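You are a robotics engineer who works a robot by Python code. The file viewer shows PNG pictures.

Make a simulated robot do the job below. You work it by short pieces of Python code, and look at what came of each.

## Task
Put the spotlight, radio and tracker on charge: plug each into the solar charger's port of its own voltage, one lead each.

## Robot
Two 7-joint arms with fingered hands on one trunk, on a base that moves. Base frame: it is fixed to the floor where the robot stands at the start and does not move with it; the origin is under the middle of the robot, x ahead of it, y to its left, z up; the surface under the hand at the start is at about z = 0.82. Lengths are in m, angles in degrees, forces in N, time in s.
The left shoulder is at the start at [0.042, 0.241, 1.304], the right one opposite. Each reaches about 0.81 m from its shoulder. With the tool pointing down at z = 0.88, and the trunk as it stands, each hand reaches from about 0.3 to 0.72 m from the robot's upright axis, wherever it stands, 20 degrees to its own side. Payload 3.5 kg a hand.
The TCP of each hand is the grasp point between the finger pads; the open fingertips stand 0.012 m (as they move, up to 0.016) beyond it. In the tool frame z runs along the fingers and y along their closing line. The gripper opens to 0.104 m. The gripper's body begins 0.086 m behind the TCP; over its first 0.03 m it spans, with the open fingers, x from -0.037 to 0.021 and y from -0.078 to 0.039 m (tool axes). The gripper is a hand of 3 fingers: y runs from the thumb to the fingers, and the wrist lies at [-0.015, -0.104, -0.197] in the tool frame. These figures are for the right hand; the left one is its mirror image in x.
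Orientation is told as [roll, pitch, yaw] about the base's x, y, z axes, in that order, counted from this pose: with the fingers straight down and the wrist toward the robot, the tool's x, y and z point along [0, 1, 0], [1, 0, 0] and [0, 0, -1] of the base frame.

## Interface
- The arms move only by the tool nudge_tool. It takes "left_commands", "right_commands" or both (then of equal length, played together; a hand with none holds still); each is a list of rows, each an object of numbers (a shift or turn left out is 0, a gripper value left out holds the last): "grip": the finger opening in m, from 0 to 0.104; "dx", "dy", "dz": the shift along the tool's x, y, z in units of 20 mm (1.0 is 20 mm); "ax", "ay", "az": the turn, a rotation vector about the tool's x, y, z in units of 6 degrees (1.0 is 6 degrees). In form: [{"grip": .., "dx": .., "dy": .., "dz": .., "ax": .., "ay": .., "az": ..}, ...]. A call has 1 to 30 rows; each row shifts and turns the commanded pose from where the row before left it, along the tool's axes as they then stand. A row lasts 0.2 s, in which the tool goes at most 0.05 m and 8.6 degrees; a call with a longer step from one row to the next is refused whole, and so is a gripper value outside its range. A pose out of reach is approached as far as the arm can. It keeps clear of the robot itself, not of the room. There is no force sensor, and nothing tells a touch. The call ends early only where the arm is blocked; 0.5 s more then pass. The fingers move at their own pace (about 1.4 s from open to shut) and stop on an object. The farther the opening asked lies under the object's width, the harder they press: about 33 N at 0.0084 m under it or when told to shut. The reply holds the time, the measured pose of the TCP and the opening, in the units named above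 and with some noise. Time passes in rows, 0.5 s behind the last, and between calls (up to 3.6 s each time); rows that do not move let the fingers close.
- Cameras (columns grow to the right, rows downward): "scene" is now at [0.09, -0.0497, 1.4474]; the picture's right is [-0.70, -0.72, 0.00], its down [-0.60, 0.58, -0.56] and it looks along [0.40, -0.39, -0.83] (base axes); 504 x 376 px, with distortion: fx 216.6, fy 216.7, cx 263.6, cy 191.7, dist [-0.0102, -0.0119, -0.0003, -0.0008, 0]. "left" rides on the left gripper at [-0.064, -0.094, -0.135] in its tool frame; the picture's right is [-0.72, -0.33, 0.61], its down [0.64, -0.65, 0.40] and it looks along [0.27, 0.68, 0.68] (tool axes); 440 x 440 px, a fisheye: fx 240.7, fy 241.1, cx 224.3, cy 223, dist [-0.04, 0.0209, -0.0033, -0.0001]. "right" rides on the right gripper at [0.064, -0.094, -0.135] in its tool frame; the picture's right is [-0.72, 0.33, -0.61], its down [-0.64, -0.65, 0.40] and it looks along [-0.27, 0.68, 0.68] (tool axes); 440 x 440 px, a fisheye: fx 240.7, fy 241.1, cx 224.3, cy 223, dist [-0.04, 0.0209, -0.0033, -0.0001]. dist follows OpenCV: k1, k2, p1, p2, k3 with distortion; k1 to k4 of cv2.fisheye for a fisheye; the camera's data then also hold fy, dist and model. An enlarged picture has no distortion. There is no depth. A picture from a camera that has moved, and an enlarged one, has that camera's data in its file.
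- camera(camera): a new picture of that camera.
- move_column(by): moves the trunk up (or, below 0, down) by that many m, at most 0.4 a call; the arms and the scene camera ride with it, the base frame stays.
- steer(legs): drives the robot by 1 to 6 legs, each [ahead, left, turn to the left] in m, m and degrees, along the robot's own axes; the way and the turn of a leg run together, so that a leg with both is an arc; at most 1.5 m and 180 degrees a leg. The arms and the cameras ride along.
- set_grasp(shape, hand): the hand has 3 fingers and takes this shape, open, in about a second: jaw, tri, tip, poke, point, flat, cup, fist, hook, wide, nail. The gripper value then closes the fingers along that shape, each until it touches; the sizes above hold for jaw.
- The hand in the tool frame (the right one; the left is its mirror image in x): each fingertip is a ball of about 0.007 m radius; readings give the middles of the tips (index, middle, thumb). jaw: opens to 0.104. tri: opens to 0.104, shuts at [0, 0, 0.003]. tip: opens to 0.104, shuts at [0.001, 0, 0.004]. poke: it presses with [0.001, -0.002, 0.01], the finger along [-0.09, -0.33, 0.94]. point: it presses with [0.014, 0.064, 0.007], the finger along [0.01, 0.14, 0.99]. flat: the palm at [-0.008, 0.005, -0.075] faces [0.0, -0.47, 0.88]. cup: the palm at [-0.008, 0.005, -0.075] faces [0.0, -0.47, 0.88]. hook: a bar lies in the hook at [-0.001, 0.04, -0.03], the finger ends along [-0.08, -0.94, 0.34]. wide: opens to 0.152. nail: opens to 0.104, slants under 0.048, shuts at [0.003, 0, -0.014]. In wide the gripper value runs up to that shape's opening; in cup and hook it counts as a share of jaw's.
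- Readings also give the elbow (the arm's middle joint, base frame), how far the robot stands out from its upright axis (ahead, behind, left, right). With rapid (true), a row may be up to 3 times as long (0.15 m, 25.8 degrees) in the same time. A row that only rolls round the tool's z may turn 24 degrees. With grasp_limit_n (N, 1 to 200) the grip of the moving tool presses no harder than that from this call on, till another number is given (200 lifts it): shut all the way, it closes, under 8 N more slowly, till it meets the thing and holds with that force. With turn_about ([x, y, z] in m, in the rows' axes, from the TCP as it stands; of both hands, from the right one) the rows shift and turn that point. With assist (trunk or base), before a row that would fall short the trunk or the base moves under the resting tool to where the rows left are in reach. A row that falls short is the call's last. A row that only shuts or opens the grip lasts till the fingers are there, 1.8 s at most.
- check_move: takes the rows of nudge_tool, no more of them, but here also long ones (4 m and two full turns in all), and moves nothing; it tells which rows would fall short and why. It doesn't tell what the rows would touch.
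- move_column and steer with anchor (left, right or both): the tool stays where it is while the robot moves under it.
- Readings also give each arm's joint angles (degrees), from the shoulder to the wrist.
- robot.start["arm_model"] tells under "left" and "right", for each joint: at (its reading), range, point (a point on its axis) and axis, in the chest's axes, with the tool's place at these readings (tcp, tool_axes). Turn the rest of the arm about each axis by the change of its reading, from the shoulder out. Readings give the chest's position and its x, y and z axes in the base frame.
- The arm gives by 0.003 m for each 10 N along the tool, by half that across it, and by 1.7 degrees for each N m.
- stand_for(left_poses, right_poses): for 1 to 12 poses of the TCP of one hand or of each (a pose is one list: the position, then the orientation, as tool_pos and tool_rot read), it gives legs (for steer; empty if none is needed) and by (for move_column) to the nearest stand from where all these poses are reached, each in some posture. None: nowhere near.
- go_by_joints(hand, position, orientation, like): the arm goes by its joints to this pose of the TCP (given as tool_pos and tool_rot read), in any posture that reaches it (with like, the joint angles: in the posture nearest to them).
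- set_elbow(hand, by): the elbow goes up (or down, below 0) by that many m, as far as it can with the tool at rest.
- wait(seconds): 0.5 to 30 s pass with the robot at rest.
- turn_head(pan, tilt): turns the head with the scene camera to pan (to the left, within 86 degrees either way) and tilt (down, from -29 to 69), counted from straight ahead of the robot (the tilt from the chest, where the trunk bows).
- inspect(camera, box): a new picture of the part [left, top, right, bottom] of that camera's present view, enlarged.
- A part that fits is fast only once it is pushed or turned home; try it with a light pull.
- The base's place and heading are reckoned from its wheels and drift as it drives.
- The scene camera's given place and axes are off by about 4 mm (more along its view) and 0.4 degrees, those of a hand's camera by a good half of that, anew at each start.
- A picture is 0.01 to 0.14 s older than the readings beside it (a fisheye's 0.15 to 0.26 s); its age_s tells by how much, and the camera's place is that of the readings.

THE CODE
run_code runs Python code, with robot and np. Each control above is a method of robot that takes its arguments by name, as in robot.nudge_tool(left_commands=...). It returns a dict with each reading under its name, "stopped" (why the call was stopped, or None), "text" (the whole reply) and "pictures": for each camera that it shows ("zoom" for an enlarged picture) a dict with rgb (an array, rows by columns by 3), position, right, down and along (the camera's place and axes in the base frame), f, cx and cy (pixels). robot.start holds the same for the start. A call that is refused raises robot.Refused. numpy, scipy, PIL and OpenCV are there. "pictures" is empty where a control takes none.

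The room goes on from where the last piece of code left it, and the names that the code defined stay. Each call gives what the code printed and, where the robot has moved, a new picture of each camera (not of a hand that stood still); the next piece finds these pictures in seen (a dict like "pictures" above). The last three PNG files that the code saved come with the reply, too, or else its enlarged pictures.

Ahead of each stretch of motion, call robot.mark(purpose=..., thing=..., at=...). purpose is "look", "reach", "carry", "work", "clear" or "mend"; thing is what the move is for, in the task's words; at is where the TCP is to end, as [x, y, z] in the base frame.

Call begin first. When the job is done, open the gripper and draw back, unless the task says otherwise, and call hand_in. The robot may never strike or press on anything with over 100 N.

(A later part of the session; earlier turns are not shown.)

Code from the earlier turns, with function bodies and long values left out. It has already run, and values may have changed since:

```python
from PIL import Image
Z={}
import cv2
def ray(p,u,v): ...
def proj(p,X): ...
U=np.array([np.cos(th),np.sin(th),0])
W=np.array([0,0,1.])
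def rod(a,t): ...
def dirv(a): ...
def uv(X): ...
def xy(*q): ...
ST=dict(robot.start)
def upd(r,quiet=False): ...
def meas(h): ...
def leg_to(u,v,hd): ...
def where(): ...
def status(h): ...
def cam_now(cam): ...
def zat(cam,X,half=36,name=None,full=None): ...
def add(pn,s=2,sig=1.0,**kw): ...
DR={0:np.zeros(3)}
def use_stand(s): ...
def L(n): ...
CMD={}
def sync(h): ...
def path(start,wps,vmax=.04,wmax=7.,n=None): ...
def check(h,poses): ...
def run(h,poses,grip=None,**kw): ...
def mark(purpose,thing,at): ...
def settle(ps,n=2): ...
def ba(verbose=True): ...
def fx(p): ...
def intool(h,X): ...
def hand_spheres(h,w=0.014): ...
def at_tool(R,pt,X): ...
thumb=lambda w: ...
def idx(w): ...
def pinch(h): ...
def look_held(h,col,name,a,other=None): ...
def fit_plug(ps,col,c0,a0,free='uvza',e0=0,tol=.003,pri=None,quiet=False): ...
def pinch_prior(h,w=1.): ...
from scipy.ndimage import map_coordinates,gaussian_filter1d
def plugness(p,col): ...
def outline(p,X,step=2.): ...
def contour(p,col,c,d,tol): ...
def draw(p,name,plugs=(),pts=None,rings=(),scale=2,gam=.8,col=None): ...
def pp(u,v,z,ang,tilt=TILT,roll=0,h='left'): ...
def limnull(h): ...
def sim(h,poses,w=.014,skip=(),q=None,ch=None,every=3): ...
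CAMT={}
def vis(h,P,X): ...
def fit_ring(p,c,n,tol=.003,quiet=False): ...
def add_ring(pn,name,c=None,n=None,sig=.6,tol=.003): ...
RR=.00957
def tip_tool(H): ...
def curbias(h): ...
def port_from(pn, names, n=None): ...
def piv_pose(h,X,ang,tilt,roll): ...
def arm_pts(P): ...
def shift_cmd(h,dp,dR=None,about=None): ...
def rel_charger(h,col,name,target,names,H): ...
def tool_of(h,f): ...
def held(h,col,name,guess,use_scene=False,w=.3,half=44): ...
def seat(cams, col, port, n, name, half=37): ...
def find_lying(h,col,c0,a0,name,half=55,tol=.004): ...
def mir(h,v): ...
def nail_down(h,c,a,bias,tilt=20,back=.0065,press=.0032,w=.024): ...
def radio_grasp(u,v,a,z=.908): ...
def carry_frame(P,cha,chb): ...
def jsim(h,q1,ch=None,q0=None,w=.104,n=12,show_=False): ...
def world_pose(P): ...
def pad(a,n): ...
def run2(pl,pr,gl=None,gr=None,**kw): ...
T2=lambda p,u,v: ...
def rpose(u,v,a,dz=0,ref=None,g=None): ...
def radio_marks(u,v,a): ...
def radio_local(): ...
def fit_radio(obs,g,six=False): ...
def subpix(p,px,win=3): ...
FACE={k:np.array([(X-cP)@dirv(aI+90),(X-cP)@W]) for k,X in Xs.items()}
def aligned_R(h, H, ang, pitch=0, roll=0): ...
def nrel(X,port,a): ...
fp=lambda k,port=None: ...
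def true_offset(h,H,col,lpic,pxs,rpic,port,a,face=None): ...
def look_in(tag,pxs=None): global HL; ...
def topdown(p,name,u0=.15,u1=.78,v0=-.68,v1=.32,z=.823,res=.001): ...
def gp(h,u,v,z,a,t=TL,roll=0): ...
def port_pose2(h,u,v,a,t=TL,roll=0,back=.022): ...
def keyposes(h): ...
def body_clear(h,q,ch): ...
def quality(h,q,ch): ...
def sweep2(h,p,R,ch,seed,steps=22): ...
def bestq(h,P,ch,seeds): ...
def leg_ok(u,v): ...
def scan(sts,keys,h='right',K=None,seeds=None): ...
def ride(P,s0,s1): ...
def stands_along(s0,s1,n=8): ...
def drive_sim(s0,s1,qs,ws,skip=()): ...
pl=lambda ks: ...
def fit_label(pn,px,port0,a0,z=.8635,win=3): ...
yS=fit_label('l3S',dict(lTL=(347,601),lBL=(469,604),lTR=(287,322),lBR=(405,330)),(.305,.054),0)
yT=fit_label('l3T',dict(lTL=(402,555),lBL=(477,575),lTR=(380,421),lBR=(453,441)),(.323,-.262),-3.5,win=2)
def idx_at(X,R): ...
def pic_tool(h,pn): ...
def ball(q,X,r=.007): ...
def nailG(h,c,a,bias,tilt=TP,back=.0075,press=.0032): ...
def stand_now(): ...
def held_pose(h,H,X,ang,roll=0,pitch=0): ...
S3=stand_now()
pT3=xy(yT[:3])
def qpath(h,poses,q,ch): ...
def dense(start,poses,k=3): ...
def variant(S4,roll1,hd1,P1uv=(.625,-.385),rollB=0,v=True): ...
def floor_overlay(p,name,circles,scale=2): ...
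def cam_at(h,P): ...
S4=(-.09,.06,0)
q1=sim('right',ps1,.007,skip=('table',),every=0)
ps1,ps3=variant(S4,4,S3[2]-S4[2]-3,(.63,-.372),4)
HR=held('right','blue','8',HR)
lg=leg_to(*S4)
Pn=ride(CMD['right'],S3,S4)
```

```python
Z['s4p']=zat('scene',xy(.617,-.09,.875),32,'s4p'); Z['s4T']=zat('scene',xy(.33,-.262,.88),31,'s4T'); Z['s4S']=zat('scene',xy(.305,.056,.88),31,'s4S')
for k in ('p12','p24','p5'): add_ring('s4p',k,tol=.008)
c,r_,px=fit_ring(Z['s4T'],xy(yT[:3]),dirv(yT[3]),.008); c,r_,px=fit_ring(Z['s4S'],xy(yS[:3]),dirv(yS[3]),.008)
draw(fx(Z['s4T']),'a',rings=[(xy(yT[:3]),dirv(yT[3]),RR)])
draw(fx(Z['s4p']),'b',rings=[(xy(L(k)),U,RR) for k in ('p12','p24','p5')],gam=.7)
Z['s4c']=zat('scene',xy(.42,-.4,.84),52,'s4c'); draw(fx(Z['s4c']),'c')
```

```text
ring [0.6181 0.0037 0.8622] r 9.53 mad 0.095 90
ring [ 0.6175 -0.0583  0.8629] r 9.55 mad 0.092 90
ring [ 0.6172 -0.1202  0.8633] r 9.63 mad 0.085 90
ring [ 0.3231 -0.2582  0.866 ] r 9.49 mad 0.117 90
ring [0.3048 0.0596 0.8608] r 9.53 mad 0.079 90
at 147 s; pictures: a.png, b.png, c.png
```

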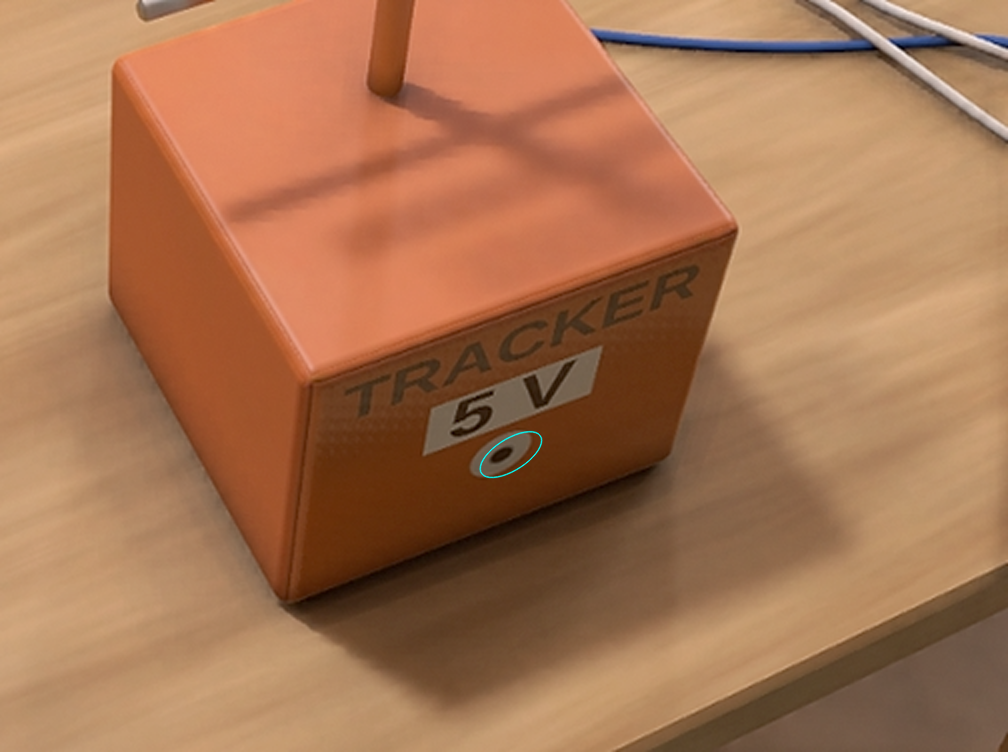

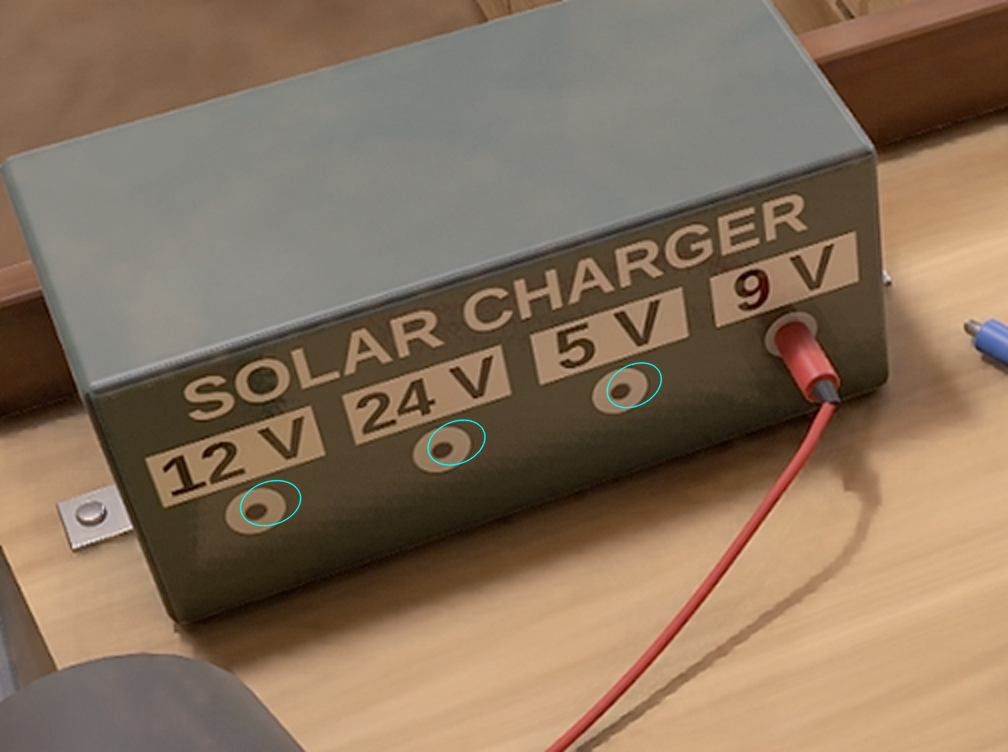

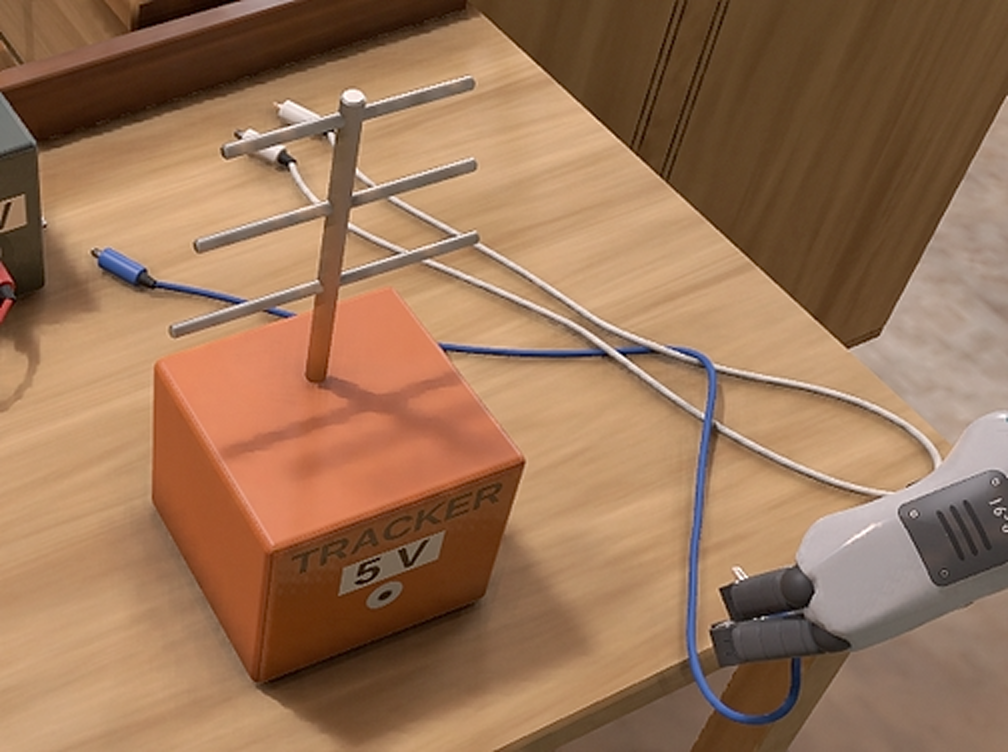

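```python
add_ring('s4T','pT',c=xy(yT[:3]),n=dirv(yT[3]),tol=.008); add_ring('s4S','pS',c=xy(yS[:3]),n=dirv(yS[3]),tol=.008); add('l3S',pS=(510,467))
add('s4c',mast=(352,97))
ba(); print(L('pT'),L('pS')); where(); sync('right')
yT=fit_label('l3T',dict(lTL=(402,555),lBL=(477,575),lTR=(380,421),lBR=(453,441)),(.323,-.262),-3.5,win=2)
y2=fit_label('s4T',dict(lTL=(431,409),lBL=(423,455),lTR=(602,346),lBR=(590,393)),(.323,-.262),-3.5,win=2)
HR=held('right','blue','9',HR)
aT=-3.0; pT4=xy((yT[:3]+y2[:3])/2); nT=dirv(aT); lT=dirv(aT+90)
Pa=held_pose('right',HR,pT4-nT*.032+W*.004,aT,4)
ps=path(CMD['right'],[held_pose('right',HR,pT4-nT*.055-lT*.05+W*.014,aT,4),Pa],vmax=.025); sim('right',ps,.007,every=2); check('right',ps)
for d in (.05,.04,.032,.02,.003):
    P=held_pose('right',HR,pT4-nT*d,aT,4); print(d,[(k,vis('right',P,pT4+lT*FACE[k][0]+W*FACE[k][1])[1]) for k in('lTR','lBR','o')])
```

```text
ring [ 0.3231 -0.2582  0.866 ] r 9.49 mad 0.117 90
ring [0.3048 0.0596 0.8608] r 9.53 mad 0.079 90
scene [-0.4 -1.8 -3.9] [ 0.25 -0.18 -0.43] sd [1.1 1.1 1.2]
left [-0.6 -0.7 -0.4] [0.01 0.02 0.06] sd [0.6 0.7 1.1]
right [-1.6  1.  -0.5] [-0.05  0.13 -0.14] sd [0.8 0.6 1.2]
{0: (array([0., 0.]), 0.0), 1: (array([-0.0021,  0.0005]), 0.05), 2: (array([-0.002 ,  0.0003]), 0.01), 3: (array([0.0012, 0.0031]), 0.03), 4: (array([0.0007, 0.0011]), -0.27)}
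worst [(3.2, 'kR', 'right', 0.0), (2.8, 'kR', 'left', 4.7), (2.6, 'kL', 'right', 0.0), (2.2, 'kL', 'left', 4.7), (1.9, 'r1', 'left', 4.7)]
[ 0.324  -0.2631  0.8622] [0.3052 0.0567 0.8625]
base [-0.1002  0.0648] 0.6 chest z 1.3068
l3T port [ 0.3227 -0.2613  0.8636 -3.0463] res [ 0.9  0.1 -0.2  0.1 -0.1  0.1 -0.5 -0.3  0.2]
s4T port [ 0.3237 -0.2629  0.8632 -3.2265] res [-0.6  0.  -0.3  0.6  0.3 -0.3  0.6 -0.3 -0.5]
held: inliers 150 uvz [ 0.2298 -0.3996  0.8847] head -2.8 pitch 4.4 in tool [-0.0029 -0.0022 -0.0097] [-0.9271 -0.0281  0.3737]
0 [ 0.232 -0.39   0.874] [  60.   86. -109.   85.   -9.   41.   17.] e 0.0 elb [-0.01 -0.47  1.27] (0.0635, 'table', 8) (0.2081, 'table', 0)
2 [ 0.236 -0.345  0.872] [  61.   85. -109.   93.  -15.   33.   26.] e 0.0 elb [-0.01 -0.47  1.27] (0.06, 'table', 8) (0.1954, 'trk', 0)
4 [ 0.244 -0.301  0.867] [  64.   81. -111.   98.  -22.   26.   36.] e 0.0 elb [ 0.01 -0.47  1.26] (0.0533, 'table', 8) (0.1619, 'trk', 0)
6 [ 0.265 -0.262  0.859] [  65.   76. -112.   99.  -25.   21.   42.] e 0.0 elb [ 0.03 -0.46  1.25] (0.0438, 'table', 8) (0.128, 'trk', 0)
7 [ 0.269 -0.256  0.857] [  66.   74. -112.   99.  -25.   20.   43.] e 0.0 elb [ 0.04 -0.46  1.25] (0.0422, 'table', 8) (0.1222, 'trk', 0)
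rows 8 worst hand (0.0422, 'table', 8, 7) arm (0.1222, 'trk', 0, 7) err 0.0 margin 35
check: every row is in reach
0.05 [('lTR', 27.0), ('lBR', 14.0), ('o', -12.0)]
0.04 [('lTR', 22.0), ('lBR', 9.0), ('o', -18.0)]
0.032 [('lTR', 17.0), ('lBR', 5.0), ('o', -20.0)]
0.02 [('lTR', 10.0), ('lBR', -2.0), ('o', -22.0)]
0.003 [('lTR', -3.0), ('lBR', -10.0), ('o', -30.0)]
at 147 s; pictures: scene, a.png, b.png
```

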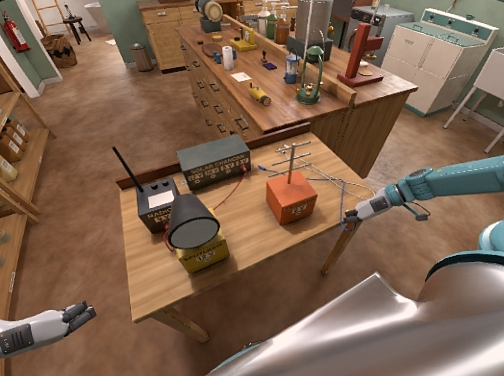

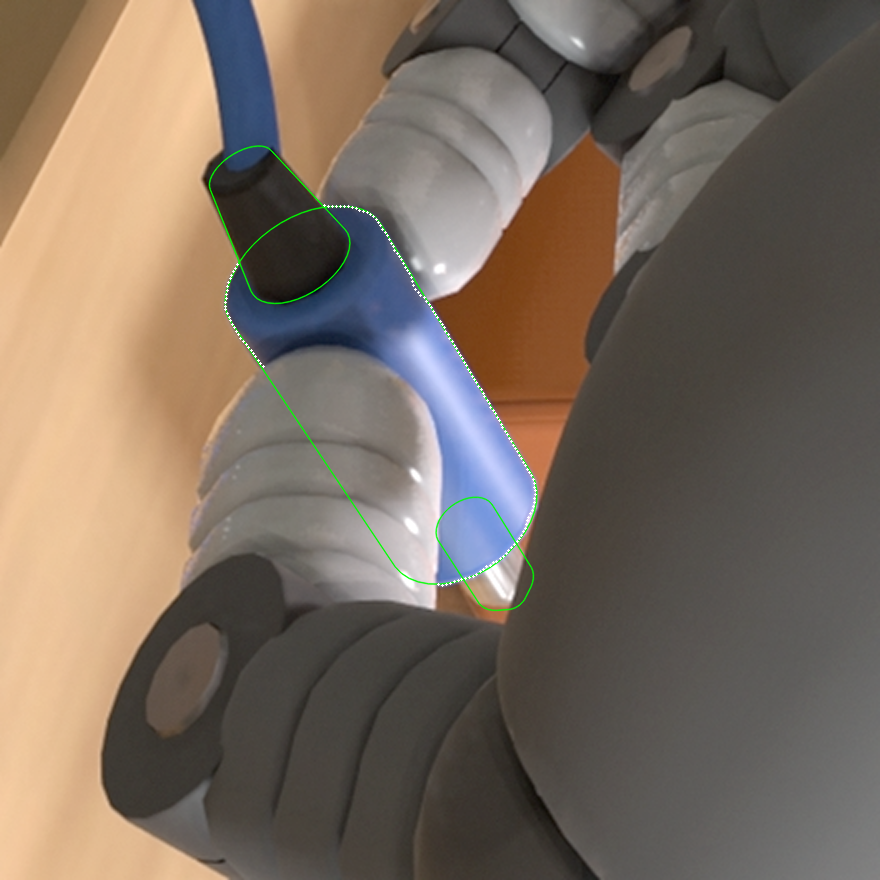

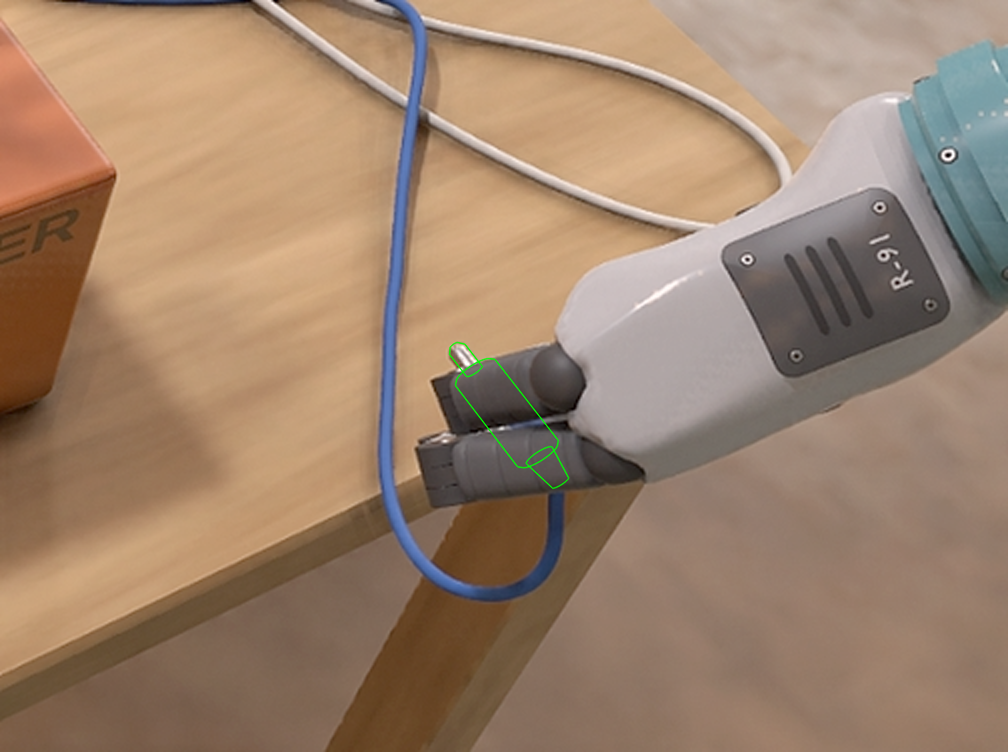

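```python
aT=-3.1; nT=dirv(aT); lT=dirv(aT+90)
Pa=held_pose('right',HR,pT4-nT*.028+W*.002,aT,4)
ps=path(CMD['right'],[held_pose('right',HR,pT4-nT*.052-lT*.05+W*.014,aT,4),Pa],vmax=.022)
mark('carry','blue lead plug to the tracker',Pa[0])
r=run('right',settle(ps,2))
HR=held('right','blue','10',HR); p,R=meas('right'); print('tip',nrel(p+R@tip_tool(HR),pT4,aT).round(2))
fT=lambda k:pT4+lT*FACE[k][0]+W*FACE[k][1]
Z['rfT']=zat('right',fT('lTR')+W*.005,55,'rfT'); draw(fx(Z['rfT']),'b',pts=np.array([fT(k) for k in('lTR','lBR')]),gam=.6)
Z['sT']=zat('scene',pT4-nT*.02,24,'sT'); draw(fx(Z['sT']),'c',[(p+R@HR[0],R@HR[1])],rings=[(pT4,nT,RR)],gam=.7)
```

```text
right uvz [ 0.2741 -0.2568  0.8552] rot [-22.3, -4.0, 68.6] w 0.0091 q [  63.9   73.6 -110.    97.7  -25.4   20.5   43.1] elb [ 0.0433 -0.455   1.2404] (0.117, 'trk', 0)
  lag uvz mm [ 1.2 -0.3 -0.3] deg [ 0.16 -0.24  0.2 ]
held: inliers 136 uvz [ 0.2725 -0.2608  0.8668] head -4.4 pitch 1.4 in tool [-0.0028 -0.0027 -0.0103] [-0.9352 -0.0512  0.3505]
tip [-27.28  -2.07   3.96]
at 149 s; pictures: scene, right, a.png, b.png, c.png
```

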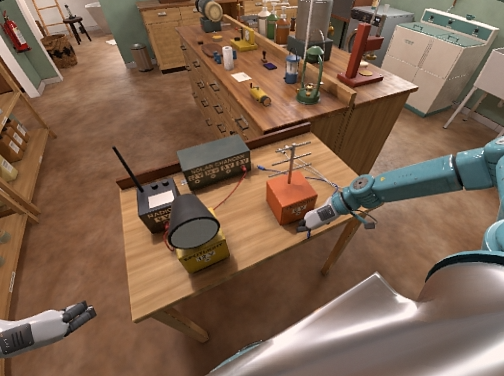

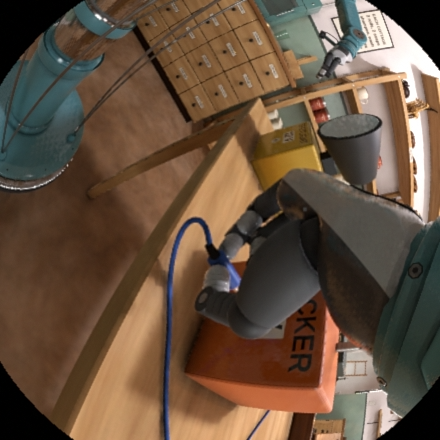

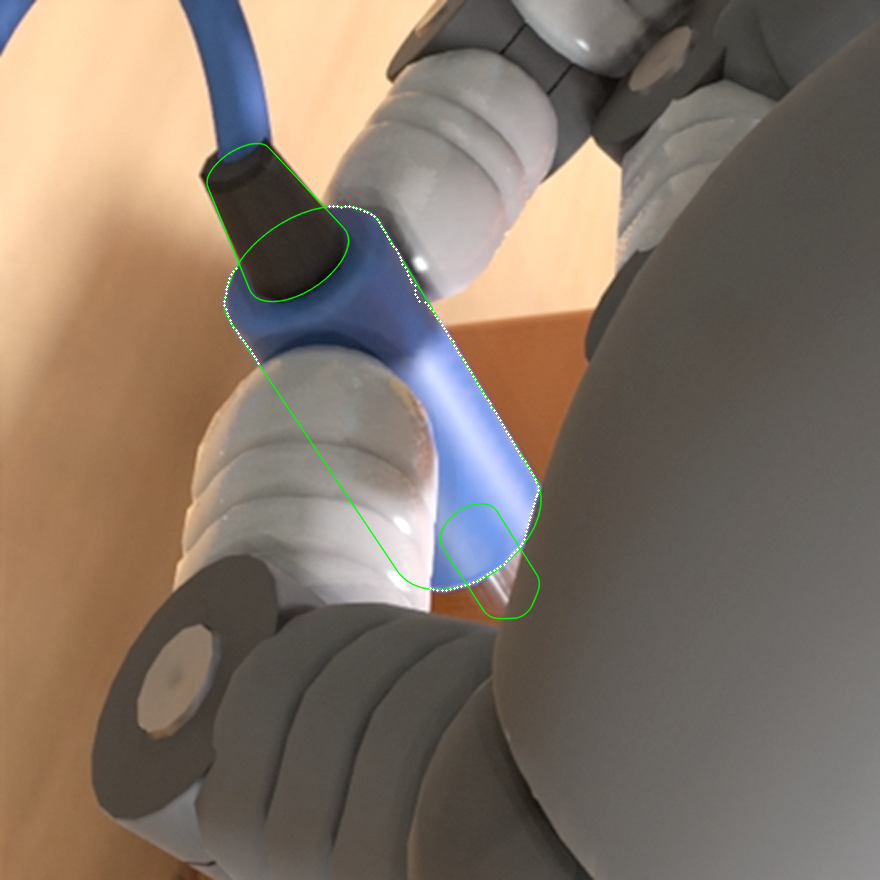

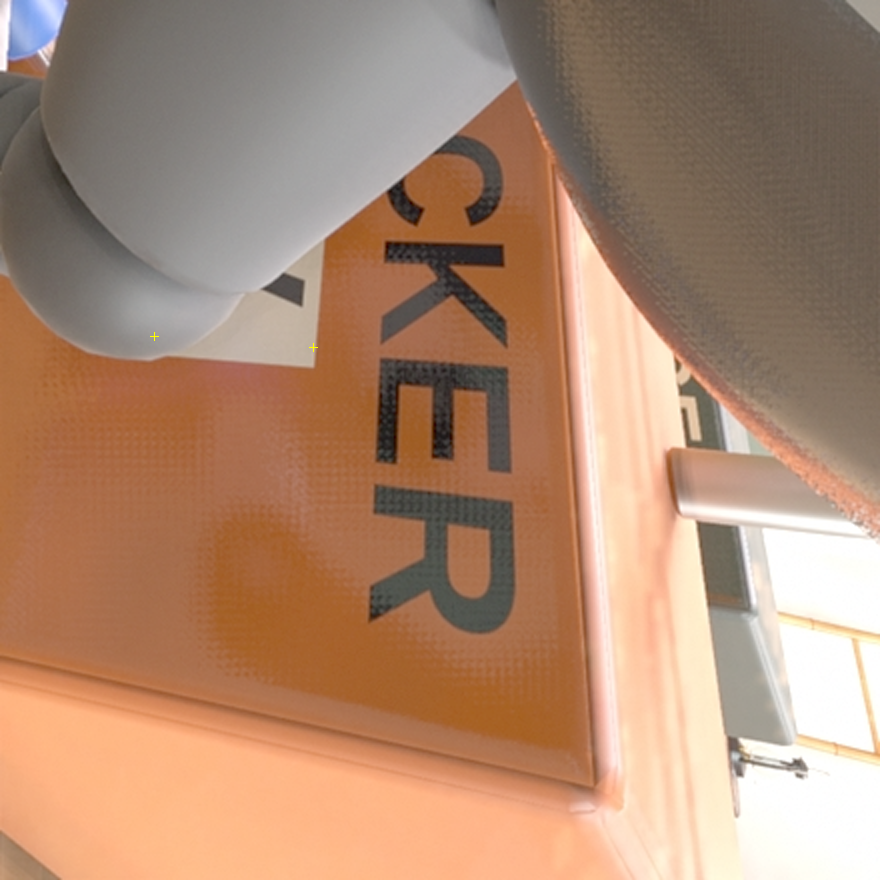

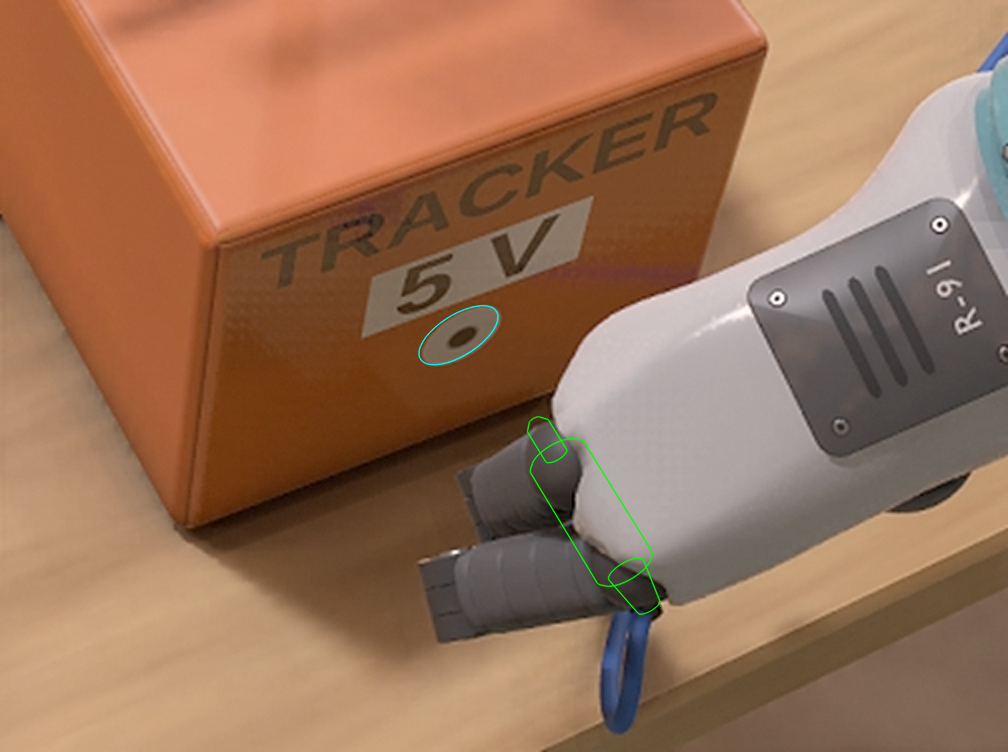

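```python
from scipy.ndimage import gaussian_filter
from scipy.optimize import minimize
def rect_face(q,port,a,l0,l1,z0,z1,res=.0002,ch=None):
    ll,zz=np.meshgrid(np.arange(l0,l1,-res),np.arange(z0,z1,-res)); X=port+ll[...,None]*dirv(a+90)+zz[...,None]*W
    P=proj(q,X.reshape(-1,3)).reshape(*ll.shape,2); g=q['rgb'].astype(float); g=g.mean(2) if ch is None else g[...,ch]
    return map_coordinates(g,[P[...,1],P[...,0]],order=1,mode='nearest')
def bandp(im,s=2.5): im=np.log(im+8); return gaussian_filter(im,s)-gaussian_filter(im,14)
def match_face(refpn,refport,pn,port0,a,rois,ch=0,free_a=False,show=True):
    # where the port is as seen in picture pn, from the lettering round it in the reference picture
    qr=fx(Z[refpn]); q=fx(Z[pn]); T=[bandp(rect_face(qr,refport,a,*r_,ch=ch)) for r_ in rois]
    def cost(y):
        p_=port0+(dirv(a)*y[0]+dirv(a+90)*y[1]+W*y[2])/1000; aa=a+(y[3] if free_a else 0)
        A=np.concatenate([bandp(rect_face(q,p_,aa,*r_,ch=ch),3.2).ravel() for r_ in rois]); Bv=np.concatenate([t.ravel() for t in T])
        return -np.corrcoef(A,Bv)[0,1]
    n=4 if free_a else 3
    y0=min(([0,l,z,0][:n] for l in(-3,-1.5,0,1.5,3) for z in(-2,0,2)),key=cost)
    s=minimize(cost,y0,method='Nelder-Mead',options=dict(initial_simplex=np.vstack([y0,y0+np.eye(n)*1.]),xatol=.02,fatol=1e-5)); y=s.x
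    p_=port0+(dirv(a)*y[0]+dirv(a+90)*y[1]+W*y[2])/1000; print('face shift (n,l,z) mm',y.round(2),'corr',round(-s.fun,3))
    if show:
        ims=[rect_face(qq,pp_,a,.06,-.06,.07,-.015,ch=ch) for qq,pp_ in((qr,refport),(q,p_))]; ims=[np.clip((i-np.percentile(i,1))/(np.percentile(i,97)-np.percentile(i,1)),0,1)*255 for i in ims]
        Image.fromarray(np.stack([ims[0],ims[1],ims[1]],-1).astype(np.uint8)).save('b.png')
    return p_
refT,_,_=fit_ring(Z['sT'],pT4,nT)
HR=(np.array([-.0029,-.0022,-.0098]),np.array([-.928,-.03,.371])); HR=(HR[0],HR[1]/np.linalg.norm(HR[1]))
roisT=[(-.008,-.053,.061,.039),(-.0215,-.032,.039,.026)]
pTs=match_face('sT',refT,'rfT',pT4,aT,roisT); match_face('sT',refT,'rfT',pT4,aT,roisT,free_a=True,show=False)
print('tip',nrel(p+R@tip_tool(HR),pTs,aT).round(2))
draw(fx(Z['rfT']),'a',pts=np.array([pTs+lT*FACE[k][0]+W*FACE[k][1] for k in('lTR','lBR')]),gam=.6)
```

```text
ring [ 0.3232 -0.2629  0.8627] r 9.55 mad 0.097 90
face shift (n,l,z) mm [ 1.91 -1.38 -0.71] corr 0.967
face shift (n,l,z) mm [ 1.93 -1.37 -0.72  0.01] corr 0.967
tip [-28.95   0.37   3.83]
at 149 s; pictures: b.png, a.png
```

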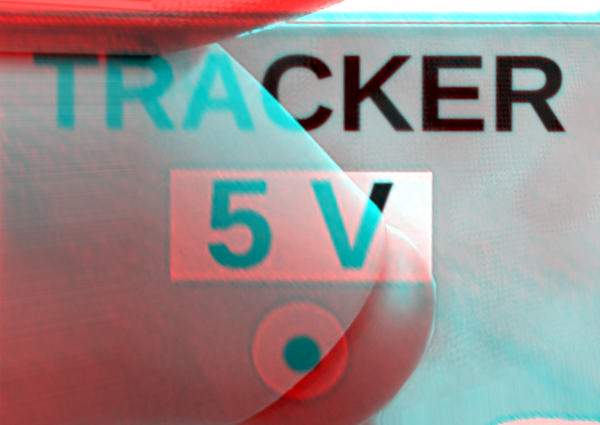

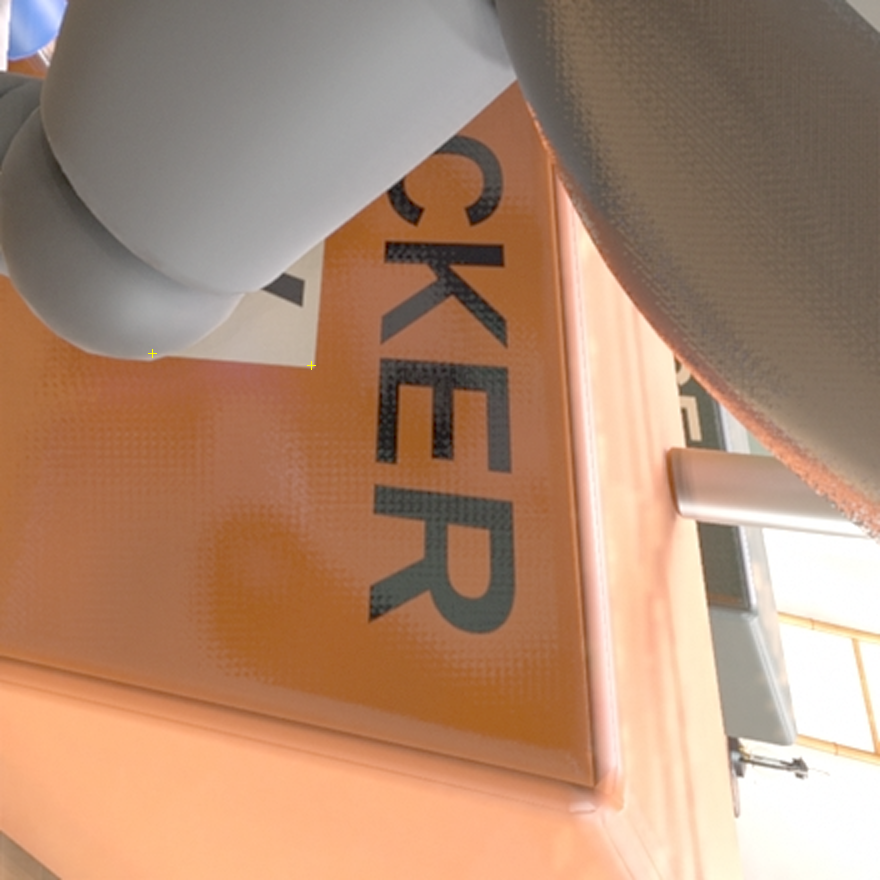

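```python
# mask out the edge of the thumb's ball, which hides part of the plug's nose
def zoom2full(pz,h,px):
    q=dict(pz); f=cam_now(h); return np.array([proj(f,q['position']+ray(q,(u+.5)/2-.5,(v+.5)/2-.5)*.15) for u,v in px])
THP=zoom2full(Z['r10p'],'right',[(620,285),(575,375),(541,460),(516,545),(498,620),(490,690),(500,800),(860,800),(860,285)]).astype(np.float32); print(THP.round(0).tolist())
_contour=contour
def contour(p,col,c,d,tol):
    Q,s=_contour(p,col,c,d,tol)
    if p.get('cam')=='right' and len(Q) and 'TOOL' in p:
        pt,Rt=p['TOOL']; Dd=np.array([ray(p['RAW'],*q_) for q_ in Q]); F=proj(CAMT['right'],CAMT['right']['position']+(Dd@Rt)*.15)
        Q=Q[[cv2.pointPolygonTest(THP,(float(x),float(y)),False)<0 for x,y in np.atleast_2d(F)]]
    return Q,s
_zat=zat
def zat(cam,X,half=36,name=None,full=None):
    full=full or cam_now(cam); p=_zat(cam,X,half,name,full)
    if cam=='right': p['TOOL']=tool_of(cam,full); p['RAW']={k:v for k,v in p.items() if k!='RAW'}
    return p
Pb=shift_cmd('right',nT*.0265-lT*.0004-W*.0038)
ps=path(CMD['right'],[(CMD['right'][0]+nT*.014-W*.0032,CMD['right'][1]),Pb],vmax=.010)
mark('carry','blue lead plug to the tracker',Pb[0])
r=run('right',settle(ps,2))
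def lookT(tag,rois):
    global HR,pTs
    HR=held('right','blue',tag,HR); p,R=meas('right')
    Z['rf'+tag]=zat('right',fT('lTR')+W*.008,60,'rf'+tag); pTs=match_face('sT',refT,'rf'+tag,pTs,aT,rois)
    e=nrel(p+R@tip_tool(HR),pTs,aT); print('tip',e.round(2),'fingertips',np.round(ST['right_fingertips'],4).tolist())
    draw(fx(Z['r'+tag+'p']),'a',[(p+R@HR[0],R@HR[1])],rings=[(pTs,nT,RR),(pTs,nT,.0033)],gam=.6,col='blue')
    Z['s'+tag]=zat('scene',pT4-nT*.01,24,'s'+tag); draw(fx(Z['s'+tag]),'c',rings=[(refT,nT,RR)],pts=np.array([refT+lT*FACE[k][0]+W*FACE[k][1] for k in('lTR','lTL','lBL')]),gam=.7)
    return e
e=lookT('11',[(-.024,-.053,.061,.039)])
```

```text
Traceback (most recent call last):
  File "code143", line 4, in <module>
    THP=zoom2full(Z['r10p'],'right',[(620,285),(575,375),(541,460),(516,545),(498,620),(490,690),(500,800),(860,800),(860,285)]).astype(np.float32); print(THP.round(0).tolist())
        ~~~~~~~~~^^^^^^^^^^^^^^^^^^^^^^^^^^^^^^^^^^^^^^^^^^^^^^^^^^^^^^^^^^^^^^^^^^^^^^^^^^^^^^^^^^^^^^^^^^^^^^^^^^^^^^^^^^^^^^^
  File "code143", line 3, in zoom2full
    q=dict(pz); f=cam_now(h); return np.array([proj(f,q['position']+ray(q,(u+.5)/2-.5,(v+.5)/2-.5)*.15) for u,v in px])
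                                                                    ~~~~~~~~~~~~~~~~~~~~~~~~~~~~~~^~~~
TypeError: can't multiply sequence by non-int of type 'float'
at 149 s; pictures: none, as the robot has not moved
```

```python
print(ray(Z['r10p'],100,100))
```

```text
(array([ 0.0277, -0.3918,  0.9501]), array([ 0.7367,  0.3773, -0.5611]))
at 149 s; pictures: none, as the robot has not moved
```

```python
f=cam_now('right'); THP=np.array([proj(f,f['position']+ray(Z['r10p'],(u+.5)/2-.5,(v+.5)/2-.5)[1]*.15) for u,v in [(620,285),(575,375),(541,460),(516,545),(498,620),(490,690),(500,800),(860,800),(860,285)]]).astype(np.float32); print(THP.round(0).tolist())
_contour=contour
def contour(p,col,c,d,tol):
    Q,s=_contour(p,col,c,d,tol)
    if p.get('cam')=='right' and len(Q) and 'TOOL' in p:
        pt,Rt=p['TOOL']; Dd=np.array([ray(p['RAW'],*q_)[1] for q_ in Q]); F=proj(CAMT['right'],CAMT['right']['position']+(Dd@Rt)*.15)
        Q=Q[[cv2.pointPolygonTest(THP,(float(x),float(y)),False)<0 for x,y in np.atleast_2d(F)]]
    return Q,s
_zat=zat
def zat(cam,X,half=36,name=None,full=None):
    full=full or cam_now(cam); p=_zat(cam,X,half,name,full)
    if cam=='right': p['TOOL']=tool_of(cam,full); p['RAW']={k:v for k,v in p.items() if k!='RAW'}
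    return p
HR=held('right','blue','10b',HR); p,R=meas('right'); e=nrel(p+R@tip_tool(HR),pTs,aT); print(e.round(2))
def lookT(tag,rois):
    global HR,pTs
    HR=held('right','blue',tag,HR); p,R=meas('right')
    Z['rf'+tag]=zat('right',fT('lTR')+W*.008,60,'rf'+tag); pTs=match_face('sT',refT,'rf'+tag,pTs,aT,rois)
    e=nrel(p+R@tip_tool(HR),pTs,aT); print('tip',e.round(2),'fingertips',np.round(ST['right_fingertips'],4).tolist())
    draw(fx(Z['r'+tag+'p']),'a',[(p+R@HR[0],R@HR[1])],rings=[(pTs,nT,RR),(pTs,nT,.0033)],gam=.6,col='blue')
    Z['s'+tag]=zat('scene',pT4-nT*.01,24,'s'+tag); draw(fx(Z['s'+tag]),'c',rings=[(refT,nT,RR)],pts=np.array([refT+lT*FACE[k][0]+W*FACE[k][1] for k in('lTR','lTL','lBL')]),gam=.7)
    return e
assert abs(e[0]+29)<1.5 and abs(e[1])<2 and abs(e[2]-3.8)<1.5
Pb=shift_cmd('right',nT*.0265-lT*e[1]/1000-W*e[2]/1000)
ps=path(CMD['right'],[(CMD['right'][0]+nT*.014-W*.0032,CMD['right'][1]),Pb],vmax=.010)
mark('carry','blue lead plug to the tracker',Pb[0])
r=run('right',settle(ps,2))
e=lookT('11',[(-.024,-.053,.061,.039)])
```

```text
[[250.0, 258.0], [245.0, 268.0], [241.0, 277.0], [238.0, 285.0], [236.0, 293.0], [236.0, 300.0], [236.0, 310.0], [273.0, 309.0], [275.0, 258.0]]
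held: inliers 135 uvz [ 0.2726 -0.2607  0.8667] head -4.8 pitch 1.9 in tool [-0.0029 -0.0026 -0.0101] [-0.9379 -0.0578  0.342 ]
[-29.05  -0.72   4.77]
right uvz [ 0.2996 -0.2573  0.8509] rot [-22.3, -4.1, 68.6] w 0.0091 q [  64.4   69.6 -109.    91.9  -24.7   23.    44. ] elb [ 0.0581 -0.448   1.2354] (0.0969, 'trk', 0)
  lag uvz mm [ 0.2 -0.2  0.2] deg [ 0.26 -0.25  0.2 ]
held: inliers 138 uvz [ 0.2977 -0.2602  0.8609] head -4.3 pitch 0.6 in tool [-0.0027 -0.0028 -0.0103] [-0.93   -0.0506  0.3638]
face shift (n,l,z) mm [-1.82  0.25 -0.76] corr 0.977
tip [-2.23  1.12 -0.8 ] fingertips [[0.0033, 0.0103, -0.0146], [-0.0092, -0.0031, -0.0588], [0.0016, -0.0135, -0.0144]]
at 151 s; pictures: scene, right, b.png, a.png, c.png
```

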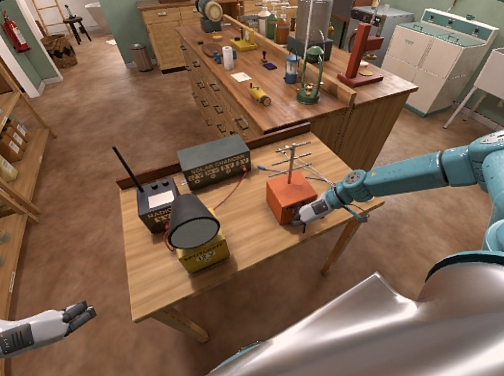

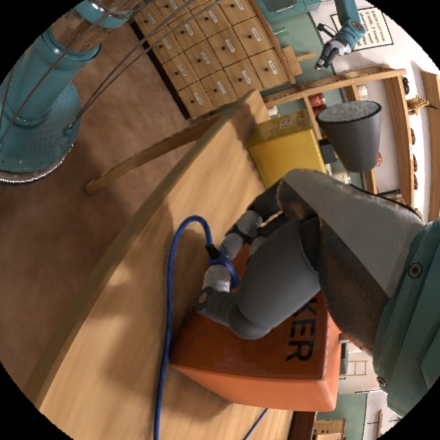

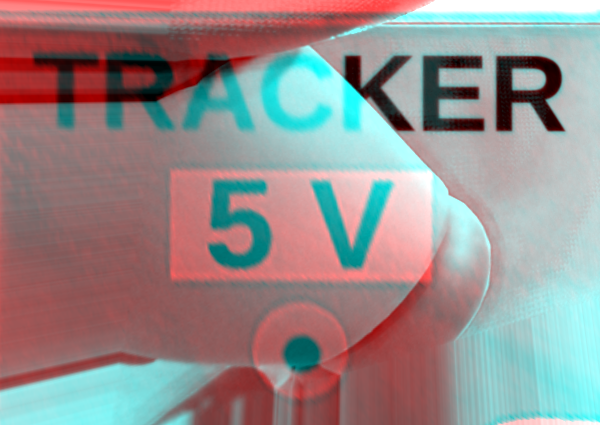

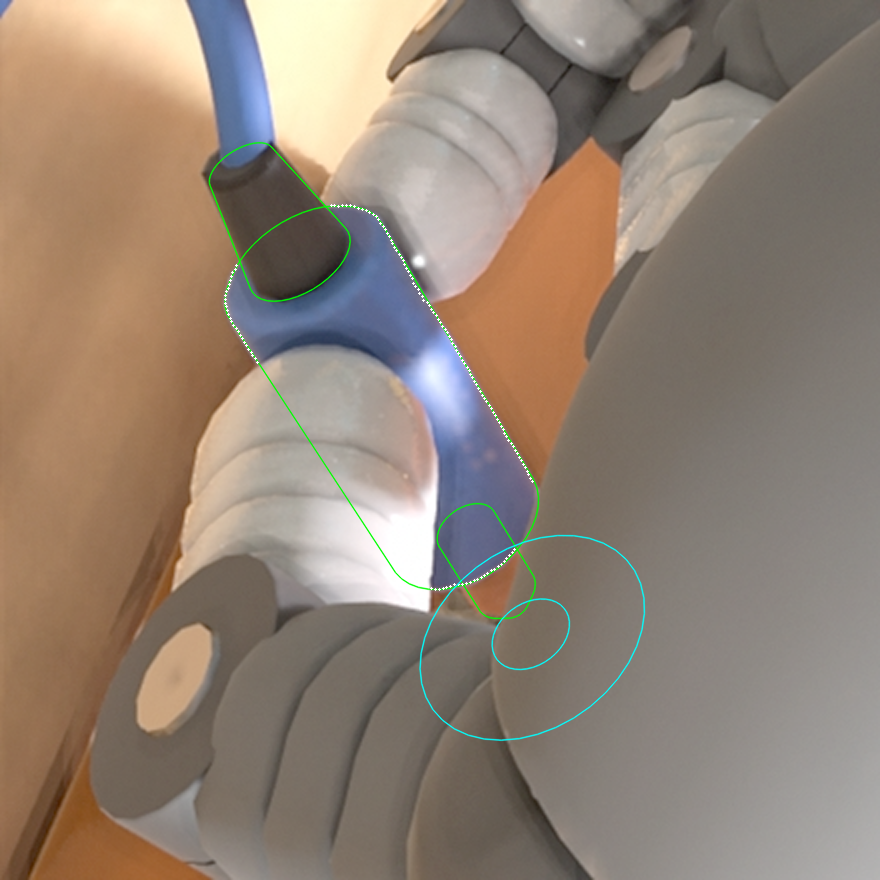

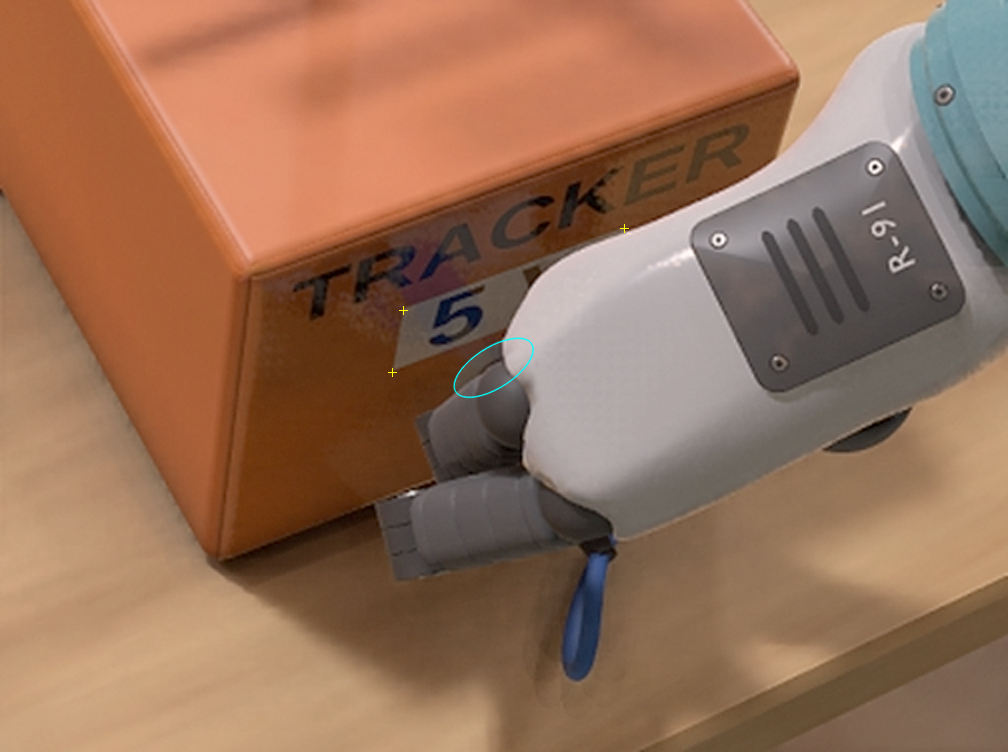

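```python
C0=shift_cmd('right',W*.001-lT*.0013+nT*.0005)
ps=[C0]+[(C0[0]+nT*d,C0[1]) for d in (.002,.004,.006,.008)]
mark('work','blue lead plug into the tracker',ps[-1][0])
r=run('right',settle(ps,2))
e=lookT('12',[(-.028,-.053,.061,.039)])
```

```text
right uvz [ 0.3046 -0.2593  0.853 ] rot [-22.2, -4.1, 68.6] w 0.0081 q [  64.9   69.  -108.8   90.4  -24.7   24.3   44.4] elb [ 0.062  -0.4484  1.233 ] (0.0953, 'trk', 0)
  lag uvz mm [-3.2 -0.4  1.3] deg [ 0.27 -0.15  0.2 ]
held: inliers 149 uvz [ 0.3025 -0.2633  0.8635] head -0.5 pitch -1.2 in tool [-0.0016 -0.0029 -0.0104] [-0.9187  0.0124  0.3946]
face shift (n,l,z) mm [0.45 0.12 1.36] corr 0.98
tip [ 2.29 -0.22 -0.27] fingertips [[0.0036, 0.0101, -0.014], [-0.0092, -0.0031, -0.0588], [0.003, -0.0124, -0.0155]]
at 152 s; pictures: scene, right, b.png, a.png, c.png
```

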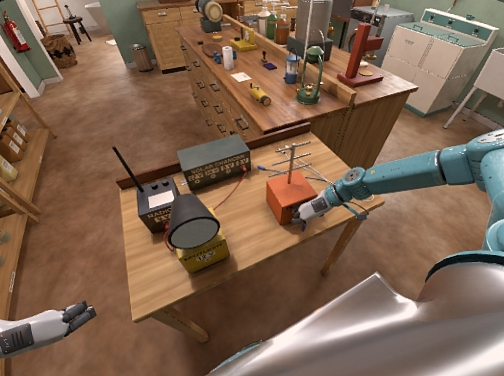

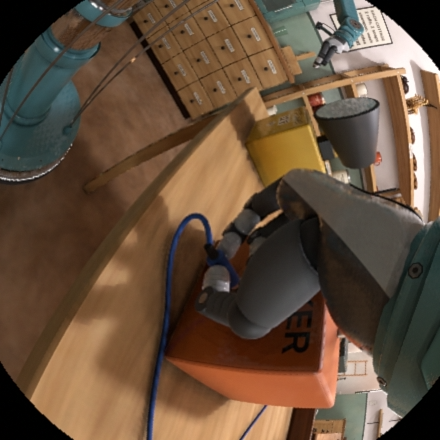

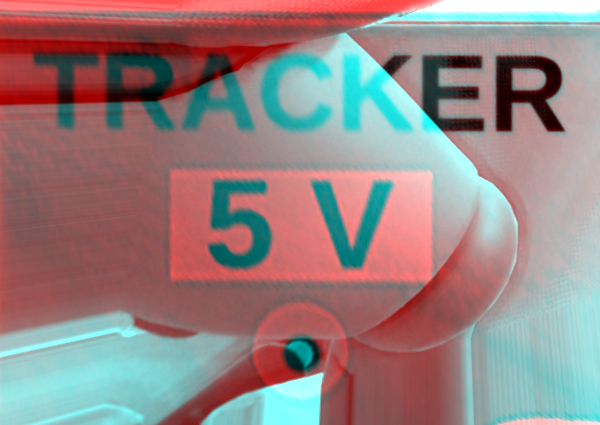

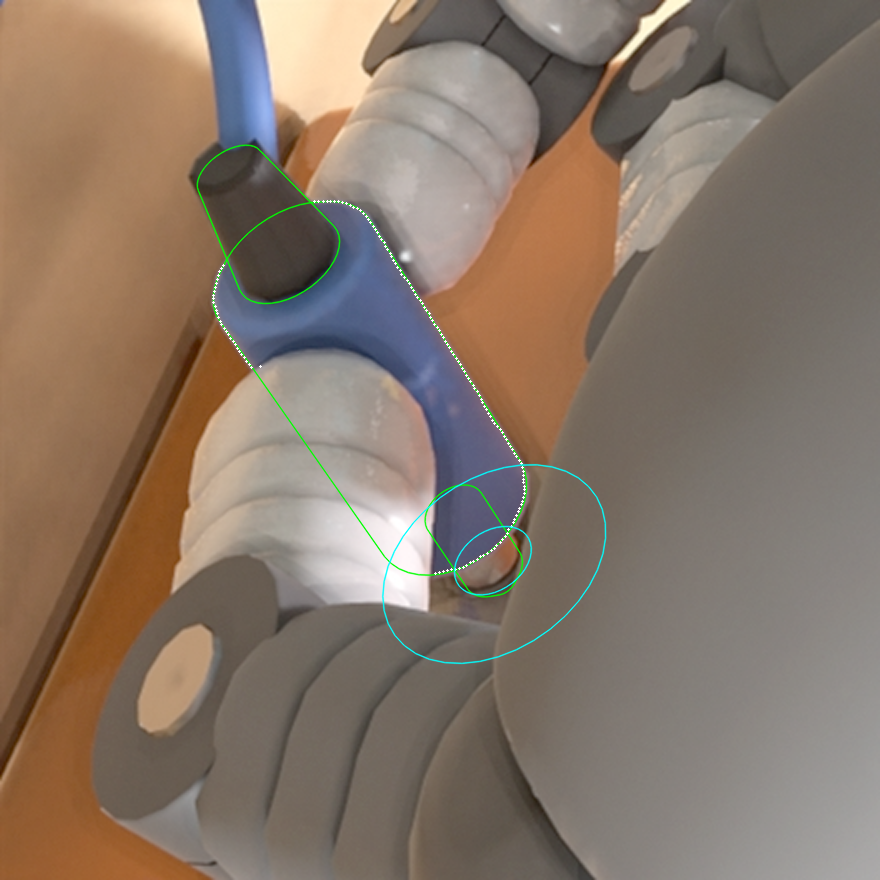

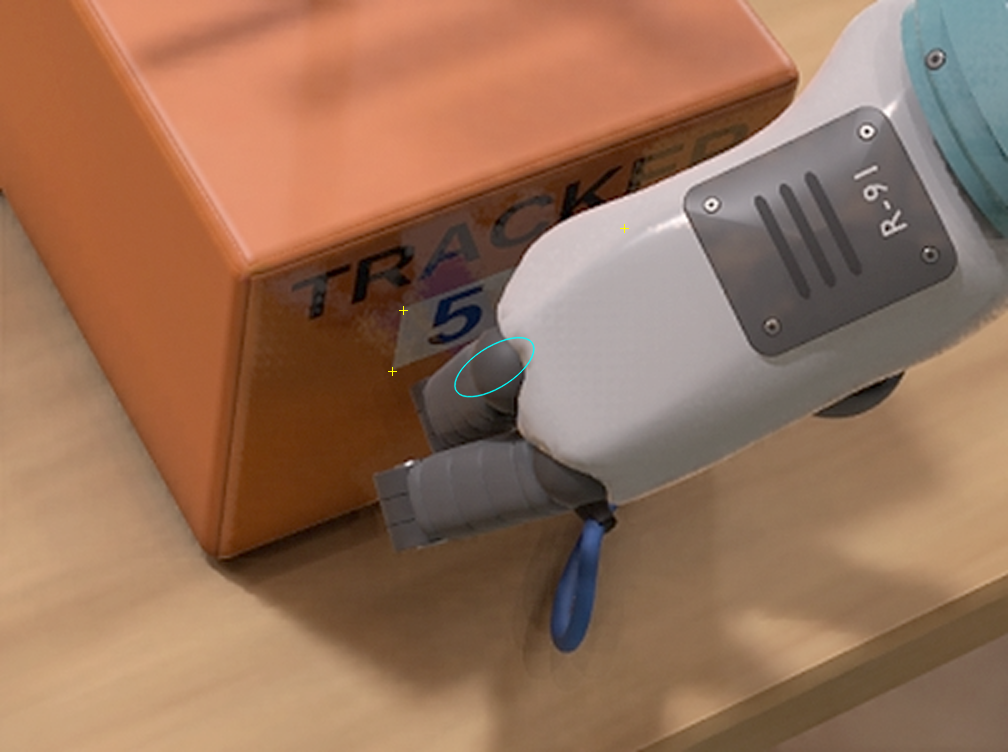

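```python
pivR=np.array([.0035,-.0017,-.0135]); ps=[]
for d,t,l in ((.002,0,.0005),(.004,1,.0008),(.006,2.5,.0008),(.008,4,.0008),(.0095,5,.0008),(.011,5,.0008)):
    ps.append(shift_cmd('right',nT*d+lT*l,rod(lT,-np.radians(t)),pivR))
mark('work','blue lead plug into the tracker',ps[-1][0])
r=run('right',settle(ps,2))
e=lookT('13',[(-.030,-.053,.061,.039)])
```

```text
right uvz [ 0.3131 -0.259   0.8512] rot [-26.6, -3.8, 68.9] w 0.0087 q [  60.3   69.3 -104.    90.6  -21.9   21.8   37.6] elb [ 0.0572 -0.4483  1.2268] (0.0942, 'trk', 0)
  lag uvz mm [-6.7 -0.2 -1.3] deg [0.13 0.47 0.22]
held: inliers 158 uvz [ 0.3088 -0.2624  0.8617] head -4.0 pitch 1.7 in tool [ 0.0007 -0.003  -0.0113] [-0.9073 -0.0517  0.4172]
face shift (n,l,z) mm [ 1.73 -0.25 -0.44] corr 0.965
tip [ 6.76 -0.19 -0.45] fingertips [[0.0043, 0.01, -0.0151], [-0.0092, -0.0031, -0.0588], [0.0051, -0.0117, -0.0145]]
at 154 s; pictures: scene, right, b.png, a.png, c.png
```

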